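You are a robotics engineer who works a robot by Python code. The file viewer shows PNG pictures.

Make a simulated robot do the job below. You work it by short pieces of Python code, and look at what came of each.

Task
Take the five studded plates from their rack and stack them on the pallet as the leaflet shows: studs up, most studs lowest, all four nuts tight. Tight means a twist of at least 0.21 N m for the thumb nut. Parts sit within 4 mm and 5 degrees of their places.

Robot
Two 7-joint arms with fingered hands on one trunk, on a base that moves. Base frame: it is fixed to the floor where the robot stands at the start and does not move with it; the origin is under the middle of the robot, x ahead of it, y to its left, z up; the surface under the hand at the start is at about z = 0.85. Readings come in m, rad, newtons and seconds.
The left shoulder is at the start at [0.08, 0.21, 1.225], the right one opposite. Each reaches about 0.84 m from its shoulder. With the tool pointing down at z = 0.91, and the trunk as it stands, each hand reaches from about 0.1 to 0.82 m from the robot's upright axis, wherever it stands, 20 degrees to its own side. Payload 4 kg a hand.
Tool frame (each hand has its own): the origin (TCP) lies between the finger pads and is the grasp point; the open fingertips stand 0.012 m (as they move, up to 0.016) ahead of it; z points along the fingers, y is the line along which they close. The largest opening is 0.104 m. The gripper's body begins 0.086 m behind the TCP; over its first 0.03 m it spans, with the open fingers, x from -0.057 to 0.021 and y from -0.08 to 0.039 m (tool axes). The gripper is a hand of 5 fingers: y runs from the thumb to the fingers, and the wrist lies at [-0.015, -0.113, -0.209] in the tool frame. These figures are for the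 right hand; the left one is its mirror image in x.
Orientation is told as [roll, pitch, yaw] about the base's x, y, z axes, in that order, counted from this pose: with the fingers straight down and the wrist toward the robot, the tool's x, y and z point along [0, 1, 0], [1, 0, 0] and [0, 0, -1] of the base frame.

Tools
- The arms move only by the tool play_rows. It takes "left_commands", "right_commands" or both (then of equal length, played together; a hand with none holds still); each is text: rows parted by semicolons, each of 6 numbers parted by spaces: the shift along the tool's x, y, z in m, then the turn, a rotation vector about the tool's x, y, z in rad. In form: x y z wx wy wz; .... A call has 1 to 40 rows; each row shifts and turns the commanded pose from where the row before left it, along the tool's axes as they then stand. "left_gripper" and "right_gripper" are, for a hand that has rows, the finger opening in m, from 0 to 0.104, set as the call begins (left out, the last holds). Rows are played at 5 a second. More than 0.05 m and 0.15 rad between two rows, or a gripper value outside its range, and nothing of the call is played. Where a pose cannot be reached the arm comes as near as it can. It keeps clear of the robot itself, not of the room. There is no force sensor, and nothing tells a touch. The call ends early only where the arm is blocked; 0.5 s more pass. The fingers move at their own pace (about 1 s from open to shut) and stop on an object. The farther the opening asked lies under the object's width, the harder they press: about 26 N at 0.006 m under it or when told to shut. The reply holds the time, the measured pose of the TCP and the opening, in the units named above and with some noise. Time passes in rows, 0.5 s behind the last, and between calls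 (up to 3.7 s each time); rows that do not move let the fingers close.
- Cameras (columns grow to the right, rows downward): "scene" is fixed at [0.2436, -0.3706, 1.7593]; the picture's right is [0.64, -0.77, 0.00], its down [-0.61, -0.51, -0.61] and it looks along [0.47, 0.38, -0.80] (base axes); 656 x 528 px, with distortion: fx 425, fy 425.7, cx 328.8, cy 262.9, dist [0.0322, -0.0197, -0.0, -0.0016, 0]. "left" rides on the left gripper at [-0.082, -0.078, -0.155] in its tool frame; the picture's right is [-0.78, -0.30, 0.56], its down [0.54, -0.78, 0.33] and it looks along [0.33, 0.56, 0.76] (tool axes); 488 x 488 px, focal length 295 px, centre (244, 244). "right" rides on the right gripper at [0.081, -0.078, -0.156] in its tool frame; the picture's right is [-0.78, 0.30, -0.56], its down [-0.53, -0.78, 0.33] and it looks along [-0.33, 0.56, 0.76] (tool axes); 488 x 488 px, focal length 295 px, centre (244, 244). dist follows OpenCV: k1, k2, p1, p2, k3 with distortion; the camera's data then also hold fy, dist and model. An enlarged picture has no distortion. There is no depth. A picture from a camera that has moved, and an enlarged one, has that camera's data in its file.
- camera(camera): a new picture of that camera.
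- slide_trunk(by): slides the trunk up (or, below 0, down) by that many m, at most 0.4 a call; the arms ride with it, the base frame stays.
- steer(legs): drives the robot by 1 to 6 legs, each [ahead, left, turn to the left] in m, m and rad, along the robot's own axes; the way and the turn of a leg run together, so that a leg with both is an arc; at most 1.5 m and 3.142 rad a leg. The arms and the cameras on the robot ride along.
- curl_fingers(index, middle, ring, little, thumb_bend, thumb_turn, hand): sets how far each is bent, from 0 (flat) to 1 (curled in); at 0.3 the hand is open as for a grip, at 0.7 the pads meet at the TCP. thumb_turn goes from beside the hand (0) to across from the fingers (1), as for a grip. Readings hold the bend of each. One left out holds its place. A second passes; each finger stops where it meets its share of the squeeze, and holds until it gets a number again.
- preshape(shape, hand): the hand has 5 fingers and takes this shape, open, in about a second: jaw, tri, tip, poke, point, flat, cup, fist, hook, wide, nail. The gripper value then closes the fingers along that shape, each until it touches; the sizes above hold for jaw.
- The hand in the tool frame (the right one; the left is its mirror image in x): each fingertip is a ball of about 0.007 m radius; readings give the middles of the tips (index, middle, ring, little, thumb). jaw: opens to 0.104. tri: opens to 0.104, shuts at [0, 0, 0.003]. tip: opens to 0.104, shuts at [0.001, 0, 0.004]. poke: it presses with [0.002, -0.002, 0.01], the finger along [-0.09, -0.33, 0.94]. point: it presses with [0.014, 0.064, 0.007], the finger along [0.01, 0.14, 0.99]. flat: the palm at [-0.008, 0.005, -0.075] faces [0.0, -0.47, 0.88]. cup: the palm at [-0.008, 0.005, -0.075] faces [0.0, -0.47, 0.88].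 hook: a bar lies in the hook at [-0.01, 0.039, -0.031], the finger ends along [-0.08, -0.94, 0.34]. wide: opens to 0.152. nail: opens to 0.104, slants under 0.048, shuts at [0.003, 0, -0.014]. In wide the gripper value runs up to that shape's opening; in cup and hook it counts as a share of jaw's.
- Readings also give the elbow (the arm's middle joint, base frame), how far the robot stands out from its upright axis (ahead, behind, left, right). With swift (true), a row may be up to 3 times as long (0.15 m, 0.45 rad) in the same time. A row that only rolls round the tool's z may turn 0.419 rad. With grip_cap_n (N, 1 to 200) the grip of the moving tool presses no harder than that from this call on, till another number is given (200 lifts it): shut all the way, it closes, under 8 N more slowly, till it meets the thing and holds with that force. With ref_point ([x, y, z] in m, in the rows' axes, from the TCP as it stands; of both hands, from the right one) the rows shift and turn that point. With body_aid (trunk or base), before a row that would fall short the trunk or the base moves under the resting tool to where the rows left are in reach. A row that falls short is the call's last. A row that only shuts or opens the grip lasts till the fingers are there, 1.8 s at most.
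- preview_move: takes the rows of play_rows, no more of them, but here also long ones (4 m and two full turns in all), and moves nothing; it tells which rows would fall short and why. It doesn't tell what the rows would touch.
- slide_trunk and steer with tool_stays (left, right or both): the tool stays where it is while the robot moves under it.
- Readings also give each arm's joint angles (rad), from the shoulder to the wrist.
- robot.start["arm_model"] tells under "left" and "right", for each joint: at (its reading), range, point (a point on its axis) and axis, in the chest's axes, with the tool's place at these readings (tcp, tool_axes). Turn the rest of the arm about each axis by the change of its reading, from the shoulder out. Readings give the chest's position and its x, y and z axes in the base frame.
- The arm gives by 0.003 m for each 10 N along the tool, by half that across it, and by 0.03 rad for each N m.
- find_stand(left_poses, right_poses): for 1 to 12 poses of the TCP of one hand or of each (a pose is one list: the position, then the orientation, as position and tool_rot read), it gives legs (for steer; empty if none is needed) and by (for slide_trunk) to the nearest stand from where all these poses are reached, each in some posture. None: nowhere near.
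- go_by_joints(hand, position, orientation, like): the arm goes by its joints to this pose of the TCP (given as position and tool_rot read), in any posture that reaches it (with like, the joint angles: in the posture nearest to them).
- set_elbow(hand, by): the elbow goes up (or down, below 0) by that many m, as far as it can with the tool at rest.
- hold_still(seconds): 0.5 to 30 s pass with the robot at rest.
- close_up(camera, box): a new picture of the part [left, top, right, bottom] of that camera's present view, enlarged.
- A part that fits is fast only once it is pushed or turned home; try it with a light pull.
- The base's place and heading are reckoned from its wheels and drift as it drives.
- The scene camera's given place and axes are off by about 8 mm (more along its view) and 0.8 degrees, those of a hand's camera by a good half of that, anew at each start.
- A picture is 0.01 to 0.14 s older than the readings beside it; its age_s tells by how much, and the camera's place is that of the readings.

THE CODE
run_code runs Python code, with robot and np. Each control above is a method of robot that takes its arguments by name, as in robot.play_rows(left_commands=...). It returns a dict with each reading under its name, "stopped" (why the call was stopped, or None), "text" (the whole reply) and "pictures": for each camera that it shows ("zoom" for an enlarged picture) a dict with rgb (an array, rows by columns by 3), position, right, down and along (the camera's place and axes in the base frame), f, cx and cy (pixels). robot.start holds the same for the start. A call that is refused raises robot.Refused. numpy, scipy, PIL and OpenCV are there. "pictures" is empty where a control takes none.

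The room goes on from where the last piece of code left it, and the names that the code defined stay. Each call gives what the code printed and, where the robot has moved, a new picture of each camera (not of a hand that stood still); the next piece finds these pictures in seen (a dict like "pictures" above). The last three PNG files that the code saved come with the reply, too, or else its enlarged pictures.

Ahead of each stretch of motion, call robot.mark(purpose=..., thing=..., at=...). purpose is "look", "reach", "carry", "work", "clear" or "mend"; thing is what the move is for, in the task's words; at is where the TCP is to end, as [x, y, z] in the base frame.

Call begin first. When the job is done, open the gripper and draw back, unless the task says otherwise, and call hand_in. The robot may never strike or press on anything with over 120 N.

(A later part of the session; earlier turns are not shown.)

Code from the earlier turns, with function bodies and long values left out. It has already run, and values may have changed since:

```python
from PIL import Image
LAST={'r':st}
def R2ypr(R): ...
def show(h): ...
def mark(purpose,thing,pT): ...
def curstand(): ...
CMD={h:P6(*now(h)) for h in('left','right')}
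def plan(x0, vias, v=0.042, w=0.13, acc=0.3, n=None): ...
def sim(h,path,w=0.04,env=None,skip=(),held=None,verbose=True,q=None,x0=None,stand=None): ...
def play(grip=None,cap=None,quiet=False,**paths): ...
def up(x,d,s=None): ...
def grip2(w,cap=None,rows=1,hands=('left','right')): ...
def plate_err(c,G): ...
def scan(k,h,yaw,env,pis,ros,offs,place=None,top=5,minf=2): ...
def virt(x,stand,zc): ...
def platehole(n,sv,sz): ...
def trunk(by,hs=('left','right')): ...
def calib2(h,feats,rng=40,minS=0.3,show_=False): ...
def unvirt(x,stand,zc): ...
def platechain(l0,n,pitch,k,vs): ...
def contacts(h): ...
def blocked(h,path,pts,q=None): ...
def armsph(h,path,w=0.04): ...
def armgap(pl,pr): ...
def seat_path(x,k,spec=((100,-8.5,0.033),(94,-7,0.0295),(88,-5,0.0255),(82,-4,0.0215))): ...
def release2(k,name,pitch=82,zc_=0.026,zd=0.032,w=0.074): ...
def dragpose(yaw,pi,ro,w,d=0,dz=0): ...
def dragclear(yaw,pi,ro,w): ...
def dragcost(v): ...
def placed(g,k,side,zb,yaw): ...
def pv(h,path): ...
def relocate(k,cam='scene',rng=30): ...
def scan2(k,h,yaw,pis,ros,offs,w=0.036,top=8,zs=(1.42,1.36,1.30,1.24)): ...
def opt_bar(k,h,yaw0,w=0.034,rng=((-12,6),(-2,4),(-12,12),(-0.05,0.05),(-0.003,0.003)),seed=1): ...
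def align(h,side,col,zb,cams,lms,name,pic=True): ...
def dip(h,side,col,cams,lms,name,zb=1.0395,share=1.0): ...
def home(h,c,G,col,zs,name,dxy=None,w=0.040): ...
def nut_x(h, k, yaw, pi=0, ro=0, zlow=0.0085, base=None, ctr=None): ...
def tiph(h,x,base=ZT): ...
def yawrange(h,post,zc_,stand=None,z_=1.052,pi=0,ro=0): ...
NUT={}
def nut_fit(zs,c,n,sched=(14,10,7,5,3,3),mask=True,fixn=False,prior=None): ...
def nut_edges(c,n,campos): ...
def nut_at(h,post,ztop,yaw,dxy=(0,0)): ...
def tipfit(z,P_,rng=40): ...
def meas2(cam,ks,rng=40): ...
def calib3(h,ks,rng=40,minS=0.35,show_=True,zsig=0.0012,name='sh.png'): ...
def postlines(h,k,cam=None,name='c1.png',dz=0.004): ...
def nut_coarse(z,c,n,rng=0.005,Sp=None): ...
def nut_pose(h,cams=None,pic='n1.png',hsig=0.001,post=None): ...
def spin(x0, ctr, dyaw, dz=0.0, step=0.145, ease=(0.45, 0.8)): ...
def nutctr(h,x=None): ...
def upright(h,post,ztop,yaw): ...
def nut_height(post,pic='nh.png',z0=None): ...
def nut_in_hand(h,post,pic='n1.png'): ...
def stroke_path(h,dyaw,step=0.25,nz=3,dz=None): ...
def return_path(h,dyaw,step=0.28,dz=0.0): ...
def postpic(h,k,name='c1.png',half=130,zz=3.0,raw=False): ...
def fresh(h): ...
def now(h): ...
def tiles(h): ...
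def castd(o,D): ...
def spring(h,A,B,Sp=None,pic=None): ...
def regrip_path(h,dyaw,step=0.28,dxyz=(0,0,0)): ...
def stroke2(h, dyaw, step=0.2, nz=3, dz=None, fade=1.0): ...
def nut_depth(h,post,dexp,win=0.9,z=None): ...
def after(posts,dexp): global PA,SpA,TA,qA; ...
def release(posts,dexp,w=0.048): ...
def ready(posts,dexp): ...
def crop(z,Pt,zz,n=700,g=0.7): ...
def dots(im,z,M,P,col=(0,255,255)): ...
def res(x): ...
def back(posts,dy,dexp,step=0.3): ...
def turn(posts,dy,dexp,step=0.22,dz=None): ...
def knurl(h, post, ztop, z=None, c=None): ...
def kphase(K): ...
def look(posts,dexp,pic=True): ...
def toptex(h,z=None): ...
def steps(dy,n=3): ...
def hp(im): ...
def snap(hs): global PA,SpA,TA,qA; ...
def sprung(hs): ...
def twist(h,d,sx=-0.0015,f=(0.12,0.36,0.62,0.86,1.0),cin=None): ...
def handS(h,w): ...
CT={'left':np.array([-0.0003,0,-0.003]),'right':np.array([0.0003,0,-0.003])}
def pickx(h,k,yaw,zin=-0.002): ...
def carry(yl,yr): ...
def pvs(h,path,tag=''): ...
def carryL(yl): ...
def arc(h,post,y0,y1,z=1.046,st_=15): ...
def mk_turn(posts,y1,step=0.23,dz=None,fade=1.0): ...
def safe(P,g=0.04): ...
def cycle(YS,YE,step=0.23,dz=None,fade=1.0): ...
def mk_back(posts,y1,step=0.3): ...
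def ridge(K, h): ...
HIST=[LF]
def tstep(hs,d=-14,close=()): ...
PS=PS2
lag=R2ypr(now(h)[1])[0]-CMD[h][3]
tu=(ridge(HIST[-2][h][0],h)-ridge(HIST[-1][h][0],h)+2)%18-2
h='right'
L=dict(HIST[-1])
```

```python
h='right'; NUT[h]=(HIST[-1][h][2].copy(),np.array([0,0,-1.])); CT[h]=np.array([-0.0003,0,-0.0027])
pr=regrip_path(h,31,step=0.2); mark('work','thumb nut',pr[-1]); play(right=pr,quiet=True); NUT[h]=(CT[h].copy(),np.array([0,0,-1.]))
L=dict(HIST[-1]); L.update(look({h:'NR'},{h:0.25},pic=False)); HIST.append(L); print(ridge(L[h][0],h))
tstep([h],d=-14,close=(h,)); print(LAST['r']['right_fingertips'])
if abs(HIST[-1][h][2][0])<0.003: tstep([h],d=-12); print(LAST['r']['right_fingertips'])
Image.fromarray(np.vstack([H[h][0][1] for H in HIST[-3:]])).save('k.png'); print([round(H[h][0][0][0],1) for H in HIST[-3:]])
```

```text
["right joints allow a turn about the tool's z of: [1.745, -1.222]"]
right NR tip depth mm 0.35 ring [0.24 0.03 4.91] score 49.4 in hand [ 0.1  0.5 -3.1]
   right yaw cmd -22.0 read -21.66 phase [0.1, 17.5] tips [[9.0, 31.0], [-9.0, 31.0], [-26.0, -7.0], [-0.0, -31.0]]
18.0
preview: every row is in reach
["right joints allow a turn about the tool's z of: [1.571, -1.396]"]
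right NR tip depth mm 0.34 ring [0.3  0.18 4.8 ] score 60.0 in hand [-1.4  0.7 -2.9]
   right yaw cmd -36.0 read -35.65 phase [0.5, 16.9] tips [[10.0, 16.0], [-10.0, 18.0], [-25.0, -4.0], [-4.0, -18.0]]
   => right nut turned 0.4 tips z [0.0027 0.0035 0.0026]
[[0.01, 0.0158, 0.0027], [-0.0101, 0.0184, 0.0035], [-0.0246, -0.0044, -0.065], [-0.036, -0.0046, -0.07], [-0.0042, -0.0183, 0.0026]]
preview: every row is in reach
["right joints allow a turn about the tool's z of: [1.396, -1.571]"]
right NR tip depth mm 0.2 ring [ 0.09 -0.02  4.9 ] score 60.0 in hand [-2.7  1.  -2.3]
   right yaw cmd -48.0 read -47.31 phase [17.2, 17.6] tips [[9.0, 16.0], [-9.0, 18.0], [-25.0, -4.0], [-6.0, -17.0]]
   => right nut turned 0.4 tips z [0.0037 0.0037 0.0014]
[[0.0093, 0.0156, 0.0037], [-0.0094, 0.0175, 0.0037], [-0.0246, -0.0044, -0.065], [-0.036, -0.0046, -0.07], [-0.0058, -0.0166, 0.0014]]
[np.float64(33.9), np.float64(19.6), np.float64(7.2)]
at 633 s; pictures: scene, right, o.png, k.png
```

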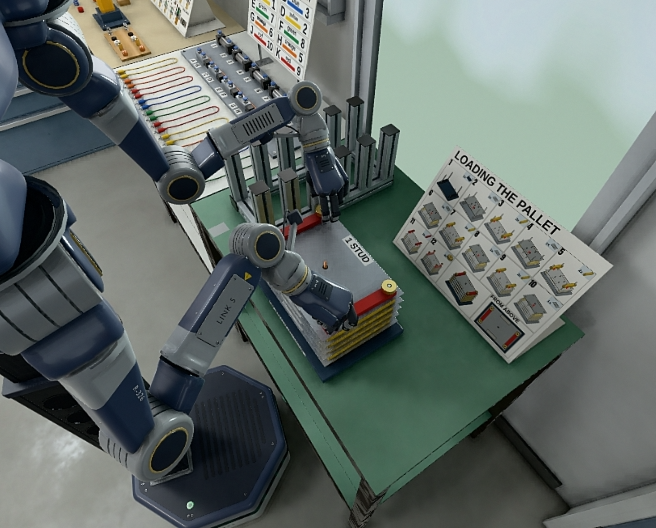

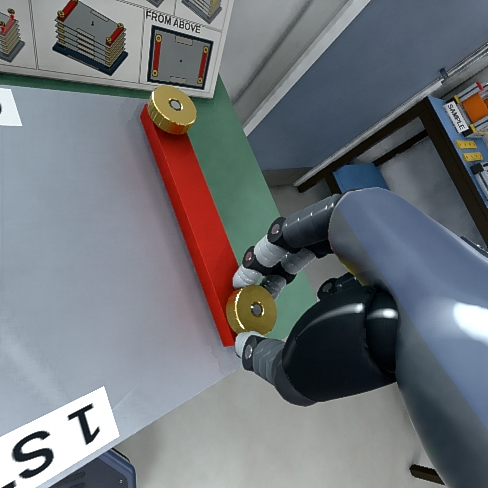

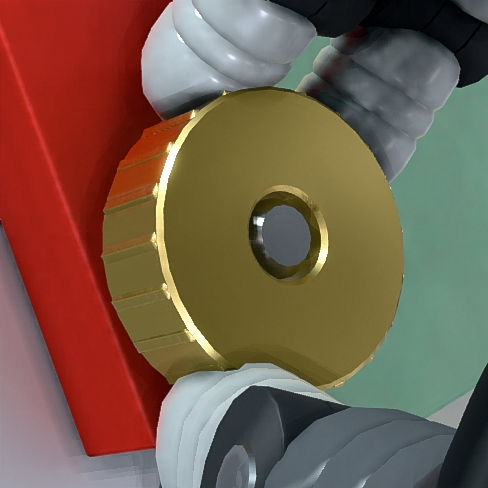

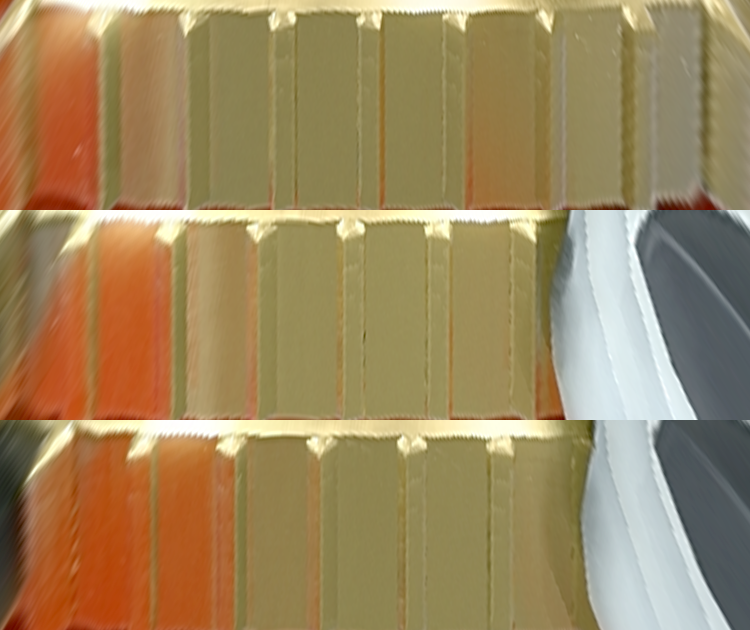

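```python
mark('clear','thumb nut',CMD['right']); grip2(0.046,hands=('right',)); sprung(['right']); L=look({'right':'NR'},{'right':0.25}); print(ridge(L['right'][0],'right'))
```

```text
right t 634.3 [0.5577 0.0401 1.0437] [-48.01   0.23   0.06] w 0.0464 q [1.13, 0.16, -1.81, 1.9, -0.46, -1.64, 1.2] elbow [ 0.22 -0.02  1.15]
   tips [[0.0086, 0.0297, 0.0035], [-0.0093, 0.0301, 0.0045], [-0.0251, -0.0071, -0.0569], [-0.0361, -0.0089, -0.0629], [-0.0013, -0.0309, 0.0033]]
right reading moved [-1.3 -3.1  0.8] [-0.04  0.22 -0.55]
right moved mm [-1.38 -2.23  0.62] turned deg [-0.047  0.031 -0.485] n 108 med res 0.08 -> twist N m 0.282
right NR tip depth mm 0.27 ring [0.16 0.03 4.88] score 59.3 in hand [ 0.4 -0.4 -2.6]
   right yaw cmd -48.0 read -47.86 phase [17.4, 17.4] tips [[9.0, 30.0], [-9.0, 30.0], [-25.0, -7.0], [-1.0, -31.0]]
17.3
at 634 s; pictures: scene, right, o.png, k.png
```

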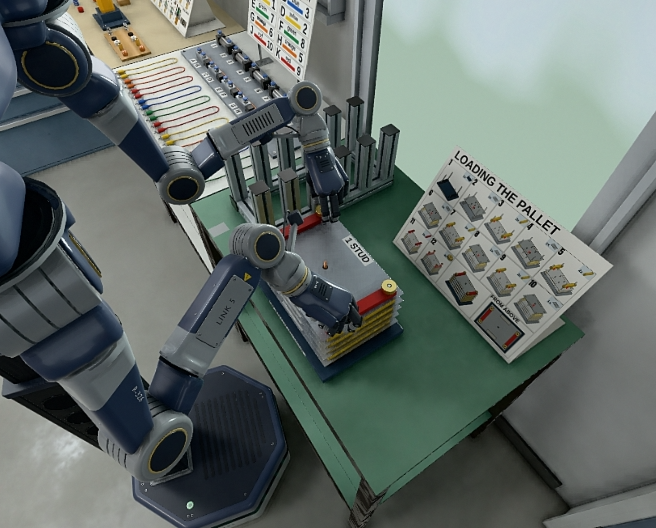

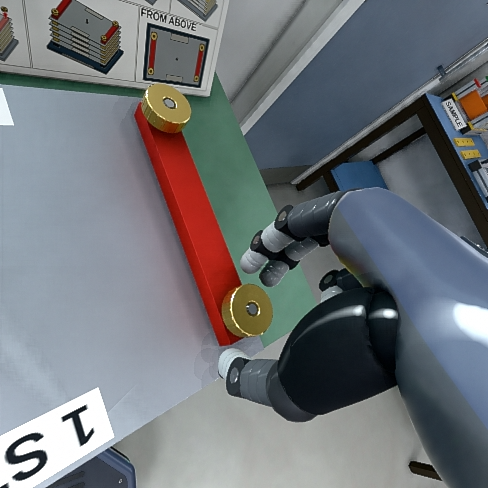

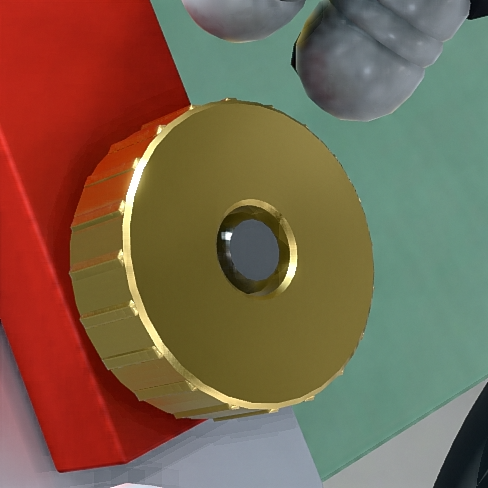

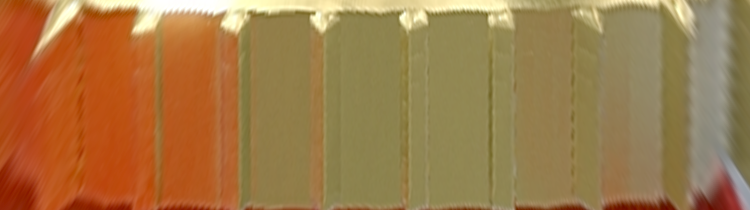

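```python
l0=CMD['left'].copy(); r0=CMD['right'].copy()
lv=[up(l0,0.03,0.5), np.r_[l0[0]-0.04,l0[1]+0.01,l0[2]+0.13,-85,0,0]]
rv=[up(r0,0.03,0.5), np.r_[r0[0]-0.02,r0[1]-0.06,r0[2]+0.12,-40,0,0]]
pl=plan(l0,lv); pr=plan(r0,rv); n=max(len(pl),len(pr)); pl=plan(l0,lv,n=n); pr=plan(r0,rv,n=n)
print(np.round(pl,3)); print(np.round(pr,3))
P={'left':pl,'right':pr}
for h in P:
    try: print(h,sim(h,P[h],w=0.046))
    except Exception as e: print('sim err',e)
print(safe(P))
show('left'); show('right')
```

```text
[[  0.702   0.291   1.054 -98.      0.      0.   ]
 [  0.702   0.291   1.072 -98.      0.      0.   ]
 [  0.701   0.292   1.096 -97.492   0.      0.   ]
 [  0.69    0.294   1.13  -94.223   0.      0.   ]
 [  0.676   0.298   1.157 -89.552   0.      0.   ]
 [  0.666   0.3     1.172 -86.216   0.      0.   ]
 [  0.662   0.301   1.177 -85.      0.      0.   ]]
[[  0.559   0.043   1.048 -48.      0.      0.   ]
 [  0.559   0.043   1.067 -48.      0.      0.   ]
 [  0.558   0.041   1.091 -47.627   0.      0.   ]
 [  0.553   0.024   1.123 -45.474   0.      0.   ]
 [  0.546   0.003   1.145 -42.676   0.      0.   ]
 [  0.541  -0.011   1.157 -40.734   0.      0.   ]
 [  0.539  -0.017   1.161 -40.      0.      0.   ]]
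left 7 rows; ikerr 0.0001 margins [1.58, 1.6, 2.43, 0.75, 2.08, 0.0, 1.56] 
  q [0.29, 0.48, -0.14, 1.81, 0.79, -2.01, -0.94] elbow [0.46 0.45 1.17] 
   [(0.0071, 'nutFL', 'index', 1), (0.0172, 'postFL', 'thumb', 1), (0.018, 'barL', 'index', 1), (0.0228, 'pl4', 'middle', 1)]
left [ 0.2869  0.4822 -0.1364  1.814   0.7869 -2.0071 -0.9358]
right 7 rows; ikerr 0.0002 margins [0.2, 0.82, 0.73, 0.33, 2.13, 0.35, 1.85] 
  q [1.67, -0.33, -1.83, 2.23, -0.63, -1.66, 0.25] elbow [0.24 0.13 1.16] 
   [(0.003, 'nutNR', 'index', 1), (0.0059, 'barR', 'index', 1), (0.0152, 'postNR', 'middle', 1), (0.0176, 'pl4', 'index', 1)]
right [ 1.6667 -0.3311 -1.832   2.2331 -0.6258 -1.6574  0.2524]
rows [7, 7] gap 0.147 0
preview: every row is in reach
True
left t 634.3 [0.7003 0.2896 1.0444] [-97.63  -0.29  -0.11] w 0.0456 q [0.17, 0.43, -0.02, 1.37, 0.67, -1.77, -1.44] elbow [0.44 0.43 1.16]
right t 634.3 [0.5587 0.0401 1.0448] [-47.86   0.28  -0.13] w 0.0464 q [1.13, 0.16, -1.81, 1.9, -0.46, -1.64, 1.2] elbow [ 0.22 -0.02  1.15]
at 634 s; pictures: scene
```

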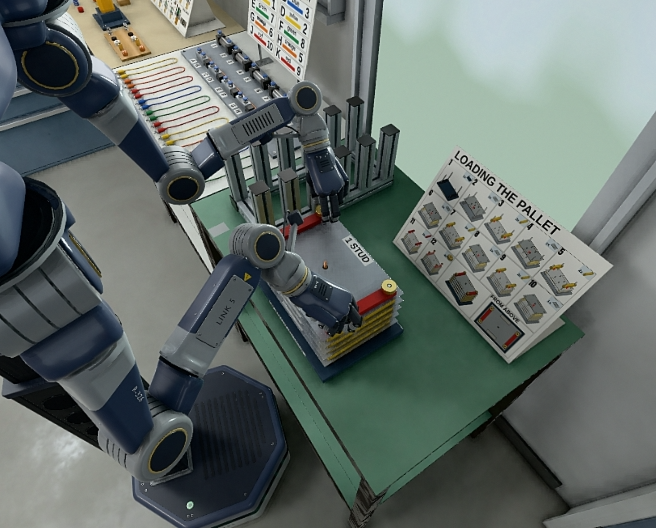

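```python
for le in ([0.0,0.0,0.11,-98,0,0],[0.0,0.03,0.12,-98,0,0],[0.0,0.03,0.12,-98,-12,0],[0.0,0.03,0.12,-98,12,0],[-0.02,0.04,0.12,-98,-12,0]):
    lv=[up(l0,0.03,0.5), np.r_[l0[:3]+le[:3],le[3:]]]
    print(le); sim('left',plan(l0,lv),w=0.046)
for re_ in ([0.0,0.0,0.11,-48,0,0],[0.0,-0.06,0.12,-30,0,0],[0.02,-0.08,0.12,-20,0,0],[0.0,-0.08,0.12,-15,0,0]):
    rv=[up(r0,0.03,0.5), np.r_[r0[:3]+re_[:3],re_[3:]]]
    print(re_); sim('right',plan(r0,rv),w=0.046)
print(curstand())
```

```text
[0.0, 0.0, 0.11, -98, 0, 0]
left 7 rows; ikerr 0.0002 margins [1.66, 1.56, 2.49, 1.05, 2.08, 0.0, 1.56] 
  q [0.21, 0.61, -0.08, 1.52, 0.78, -2.01, -1.21] elbow [0.49 0.44 1.19] 
   [(0.0069, 'nutFL', 'index', 1), (0.0169, 'barL', 'index', 1), (0.017, 'postFL', 'thumb', 1), (0.0214, 'pl4', 'middle', 1)]
[0.0, 0.03, 0.12, -98, 0, 0]
left 7 rows; ikerr 0.0002 margins [1.44, 1.53, 2.28, 1.03, 1.94, 0.0, 1.56] 
  q [0.43, 0.64, -0.28, 1.54, 0.93, -2.01, -1.18] elbow [0.5  0.48 1.2 ] 
   [(0.007, 'nutFL', 'index', 1), (0.0171, 'postFL', 'thumb', 1), (0.0174, 'barL', 'index', 1), (0.0221, 'pl4', 'middle', 1)]
[0.0, 0.03, 0.12, -98, -12, 0]
left 7 rows; ikerr 0.0001 margins [1.46, 1.58, 2.46, 1.08, 1.83, 0.0, 1.56] 
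  q [0.41, 0.59, -0.11, 1.48, 1.03, -2.01, -1.27] elbow [0.48 0.47 1.19] 
   [(0.007, 'nutFL', 'index', 1), (0.0171, 'postFL', 'thumb', 1), (0.0175, 'barL', 'index', 1), (0.0222, 'pl4', 'middle', 1)]
[0.0, 0.03, 0.12, -98, 12, 0]
left 7 rows; ikerr 0.0001 margins [1.41, 1.45, 2.07, 1.0, 2.01, 0.0, 1.56] 
  q [0.46, 0.71, -0.49, 1.56, 0.85, -2.01, -1.06] elbow [0.51 0.49 1.21] 
   [(0.007, 'nutFL', 'index', 1), (0.0171, 'postFL', 'thumb', 1), (0.0175, 'barL', 'index', 1), (0.0222, 'pl4', 'middle', 1)]
[-0.02, 0.04, 0.12, -98, -12, 0]
left 7 rows; ikerr 0.0001 margins [1.34, 1.6, 2.34, 1.0, 1.76, 0.0, 1.56] 
  q [0.53, 0.54, -0.23, 1.56, 1.1, -2.01, -1.24] elbow [0.47 0.48 1.18] 
   [(0.0071, 'nutFL', 'index', 1), (0.0172, 'postFL', 'thumb', 1), (0.0177, 'barL', 'index', 1), (0.0225, 'pl4', 'middle', 1)]
[0.0, 0.0, 0.11, -48, 0, 0]
right 7 rows; ikerr 0.0002 margins [0.32, 0.7, 0.63, 0.49, 1.95, 0.36, 1.84] 
  q [1.55, -0.45, -1.94, 2.07, -0.92, -1.65, 0.55] elbow [0.24 0.16 1.17] 
   [(0.003, 'nutNR', 'index', 1), (0.0043, 'barR', 'index', 1), (0.0152, 'postNR', 'middle', 1), (0.016, 'pl4', 'index', 1)]
[0.0, -0.06, 0.12, -30, 0, 0]
right 8 rows; ikerr 0.0002 margins [0.06, 0.78, 0.69, 0.37, 2.14, 0.37, 1.84] 
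  q [1.81, -0.38, -1.88, 2.2, -0.5, -1.62, 0.03] elbow [0.26 0.14 1.17] 
   [(0.003, 'nutNR', 'index', 1), (0.0048, 'barR', 'index', 1), (0.0152, 'postNR', 'middle', 1), (0.0165, 'pl4', 'index', 1)]
[0.02, -0.08, 0.12, -20, 0, 0]
right 9 rows; ikerr 0.0147 margins [0.0, 0.3, 0.67, 0.42, 2.14, 0.37, 1.84] 
  q [1.87, -0.72, -1.64, 2.14, -0.5, -1.49, -0.52] elbow [0.32 0.21 1.22] 
   [(0.003, 'nutNR', 'index', 1), (0.0053, 'barR', 'index', 1), (0.0152, 'postNR', 'middle', 1), (0.017, 'pl4', 'index', 1)]
[0.0, -0.08, 0.12, -15, 0, 0]
right 10 rows; ikerr 0.0057 margins [0.0, 0.42, 0.71, 0.36, 2.14, 0.37, 1.84] 
  q [1.87, -0.68, -1.58, 2.21, -0.39, -1.54, -0.62] elbow [0.31 0.21 1.21] 
   [(0.003, 'nutNR', 'index', 1), (0.005, 'barR', 'index', 1), (0.0152, 'postNR', 'middle', 1), (0.0167, 'pl4', 'index', 1)]
((np.float64(0.20576545990346248), np.float64(0.2583888625659658), np.float64(-14.780198995735555)), 1.4469)
at 634 s; pictures: none, as the robot has not moved
```

```python
print([l for l in LAST['r']['text'].split('\n') if l.startswith('trunk')])
for le in ([0.0,0.02,0.12,-98,0,20],[0.0,0.02,0.12,-98,0,-20]):
    lv=[up(l0,0.03,0.5), np.r_[l0[:3]+le[:3],le[3:]]]
    print(le); sim('left',plan(l0,lv),w=0.046)
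for re_ in ([0.0,-0.05,0.12,-48,0,20],[0.0,-0.05,0.12,-48,0,-20],[0.0,-0.05,0.12,-48,-15,0]):
    rv=[up(r0,0.03,0.5), np.r_[r0[:3]+re_[:3],re_[3:]]]
    print(re_); sim('right',plan(r0,rv),w=0.046)
```

```text
['trunk travel left (down, up): [-0.822, 0.018]']
[0.0, 0.02, 0.12, -98, 0, 20]
left 8 rows; ikerr 0.0002 margins [1.65, 1.57, 2.54, 0.74, 2.15, 0.09, 1.56] 
  q [0.22, 0.42, 0.01, 1.83, 0.72, -1.89, -1.44] elbow [0.44 0.44 1.17] 
   [(0.007, 'nutFL', 'index', 1), (0.0171, 'postFL', 'thumb', 1), (0.0174, 'barL', 'index', 1), (0.0221, 'pl4', 'middle', 1)]
[0.0, 0.02, 0.12, -98, 0, -20]
left 8 rows; ikerr 0.0002 margins [1.38, 1.31, 2.03, 1.14, 1.66, 0.0, 1.56] 
  q [0.49, 0.85, -0.54, 1.18, 1.21, -2.01, -0.98] elbow [0.54 0.5  1.24] 
   [(0.007, 'nutFL', 'index', 1), (0.0171, 'postFL', 'thumb', 1), (0.0174, 'barL', 'index', 1), (0.0221, 'pl4', 'middle', 1)]
[0.0, -0.05, 0.12, -48, 0, 20]
right 8 rows; ikerr 0.0001 margins [0.52, 0.93, 0.82, 0.28, 2.15, 0.37, 1.84] 
  q [1.25, -0.17, -1.35, 2.28, -0.29, -1.52, 0.64] elbow [0.21 0.09 1.15] 
   [(0.003, 'nutNR', 'index', 1), (0.0051, 'barR', 'index', 1), (0.0152, 'postNR', 'middle', 1), (0.0168, 'pl4', 'index', 1)]
[0.0, -0.05, 0.12, -48, 0, -20]
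right 8 rows; ikerr 0.0001 margins [0.07, 0.56, 0.48, 0.58, 1.65, 0.33, 1.84] 
  q [1.8, -0.59, -2.09, 1.89, -1.21, -1.67, 0.28] elbow [0.29 0.18 1.19] 
   [(0.003, 'nutNR', 'index', 1), (0.0051, 'barR', 'index', 1), (0.0152, 'postNR', 'middle', 1), (0.0168, 'pl4', 'index', 1)]
[0.0, -0.05, 0.12, -48, -15, 0]
right 7 rows; ikerr 0.0002 margins [0.54, 0.92, 0.78, 0.41, 2.01, 0.37, 1.85] 
  q [1.23, -0.07, -1.77, 2.16, -0.85, -1.61, 0.81] elbow [0.21 0.05 1.15] 
   [(0.003, 'nutNR', 'index', 1), (0.0058, 'barR', 'index', 1), (0.0152, 'postNR', 'middle', 1), (0.0175, 'pl4', 'index', 1)]
at 634 s; pictures: none, as the robot has not moved
```

```python
lv=[up(l0,0.03,0.5), np.r_[l0[:3]+[0.0,0.02,0.12],-98,0,22]]
rv=[up(r0,0.03,0.5), np.r_[r0[:3]+[0.0,-0.05,0.12],-48,-15,10]]
pl=plan(l0,lv); pr=plan(r0,rv); n=max(len(pl),len(pr)); P={'left':plan(l0,lv,n=n),'right':plan(r0,rv,n=n)}
for h in P: sim(h,P[h],w=0.046)
if safe(P):
    mark('clear','thumb nuts',P['right'][-1]); r=play(**P); print(r['stopped'])
```

```text
left 8 rows; ikerr 0.0002 margins [1.65, 1.55, 2.54, 0.71, 2.15, 0.09, 1.54] 
  q [0.22, 0.39, 0.01, 1.85, 0.71, -1.86, -1.46] elbow [0.43 0.44 1.16] 
   [(0.0071, 'nutFL', 'index', 1), (0.0172, 'postFL', 'thumb', 1), (0.0177, 'barL', 'index', 1), (0.0225, 'pl4', 'middle', 1)]
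right 8 rows; ikerr 0.0002 margins [0.59, 0.97, 0.61, 0.33, 2.12, 0.29, 1.77] 
  q [1.28, 0.32, -1.96, 2.23, -0.55, -1.7, 1.24] elbow [ 0.21 -0.07  1.16] 
   [(0.003, 'nutNR', 'index', 1), (0.0047, 'barR', 'index', 1), (0.0152, 'postNR', 'middle', 1), (0.0164, 'pl4', 'index', 1)]
rows [8, 8] gap 0.146 1
preview: every row is in reach
["left joints allow a turn about the tool's z of: [3.142, -5.411]", "right joints allow a turn about the tool's z of: [1.571, -5.585]"]
left t 636.5 [0.6994 0.3106 1.1651] [-97.42  -0.25  21.83] w 0.0456 q [0.21, 0.38, 0.01, 1.87, 0.71, -1.85, -1.45] elbow [0.43 0.44 1.16]
   err mm [-2.7 -0.6 -1.8] deg [-0.2   0.2   0.48]
right t 636.5 [ 0.5584 -0.0109  1.1636] [-48.   -14.78   9.87] w 0.0464 q [0.8, -0.28, -1.15, 2.25, -0.8, -1.33, 0.76] elbow [0.17 0.11 1.16]
   err mm [-0.5 -4.2  2.6] deg [0.08 0.25 0.04]
None
at 637 s; pictures: scene, right, left
```

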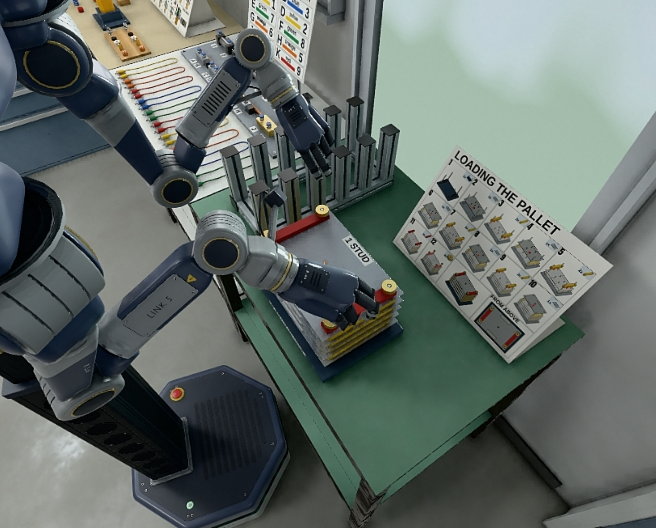

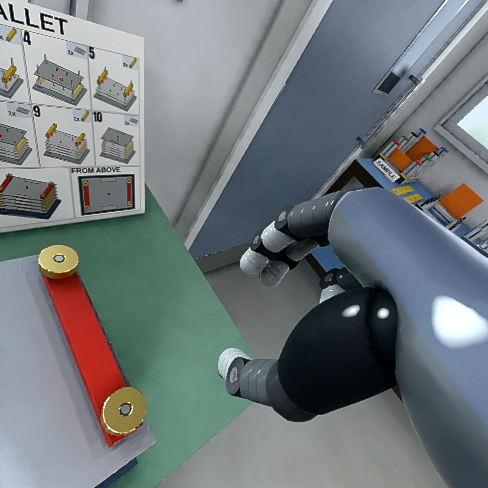

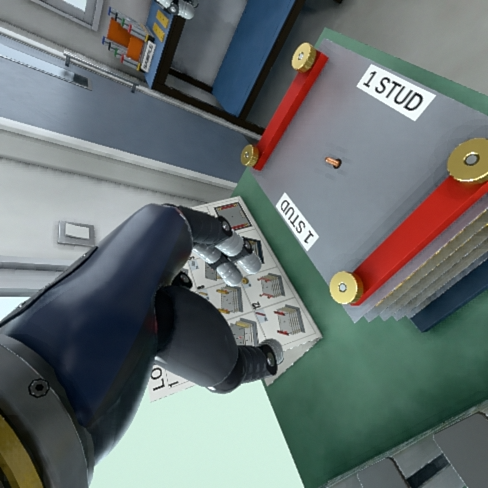

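```python
a=robot.close_up(camera='scene',box=[255,190,425,390])['pictures']['zoom']['rgb']
b=robot.close_up(camera='scene',box=[390,140,620,370])['pictures']['zoom']['rgb']
c=robot.close_up(camera='left',box=[225,20,488,340])['pictures']['zoom']['rgb']
Image.fromarray(a).resize((a.shape[1]*3//2,a.shape[0]*3//2),Image.LANCZOS).save('f1.png')
Image.fromarray(b).resize((b.shape[1]*3//2,b.shape[0]*3//2),Image.LANCZOS).save('f2.png')
Image.fromarray(c).resize((c.shape[1]*3//2,c.shape[0]*3//2),Image.LANCZOS).save('f3.png')
```

```text
at 637 s; pictures: f1.png, f2.png, f3.png
```

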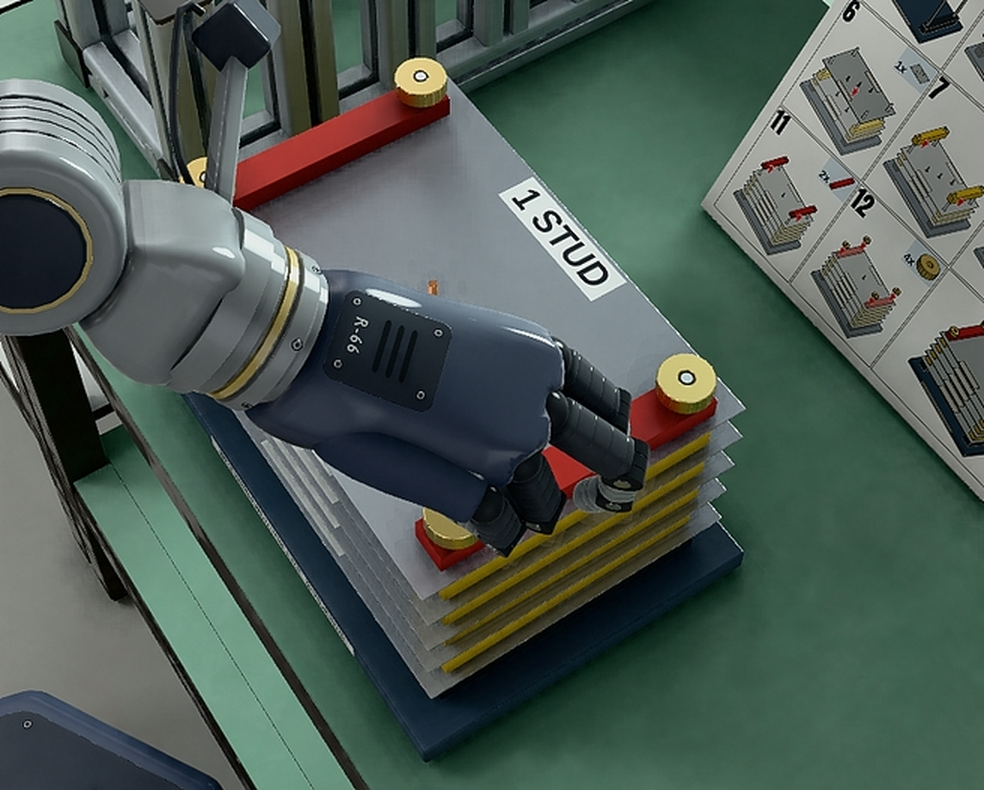

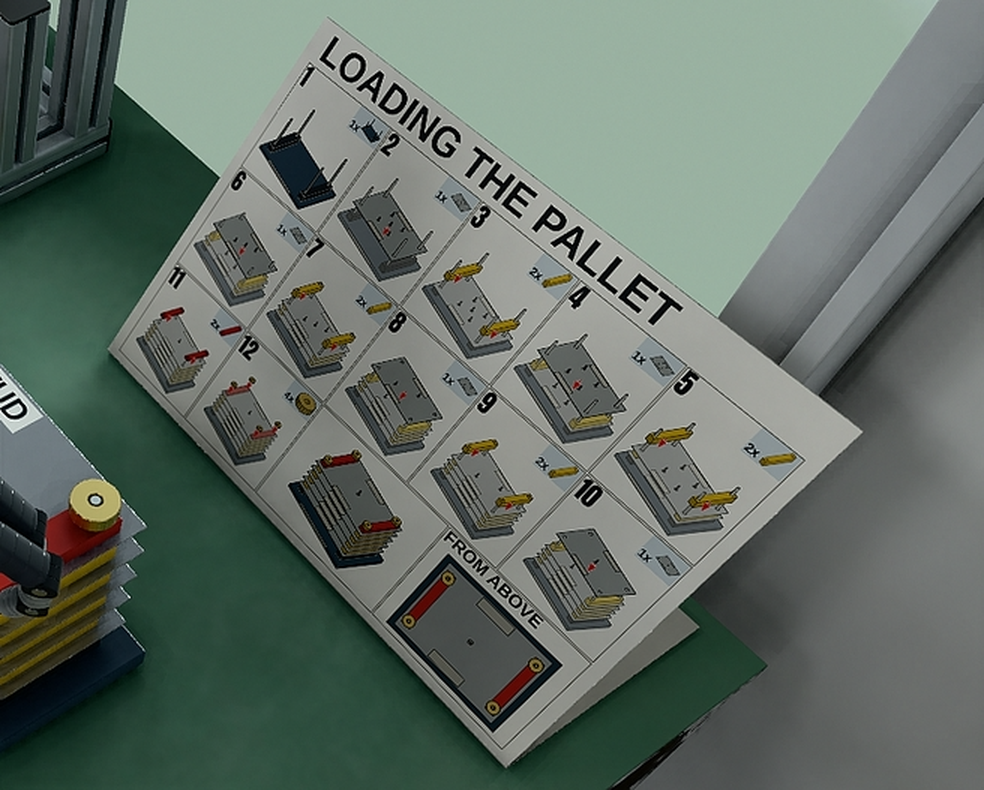

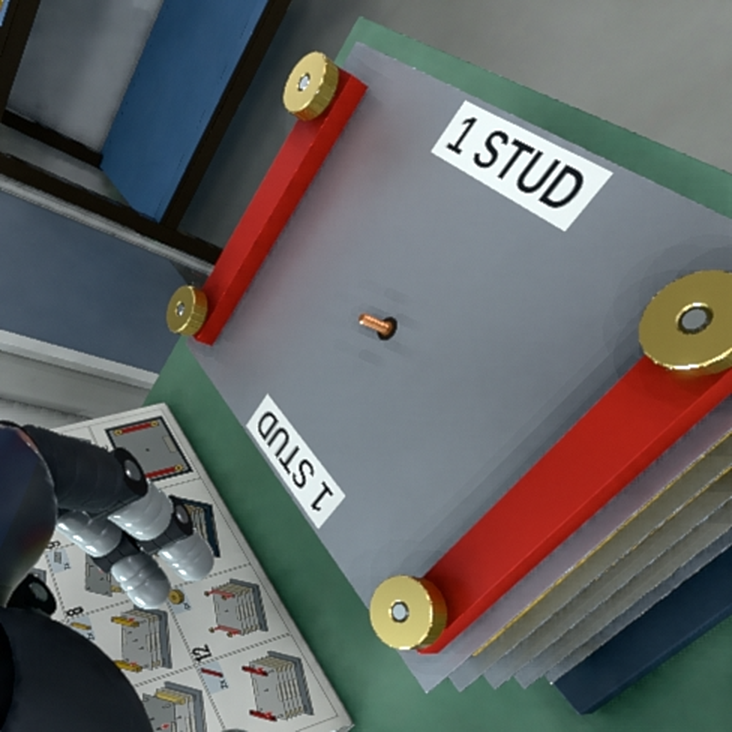

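Request:
hand_in()

```text
Handed in.
```

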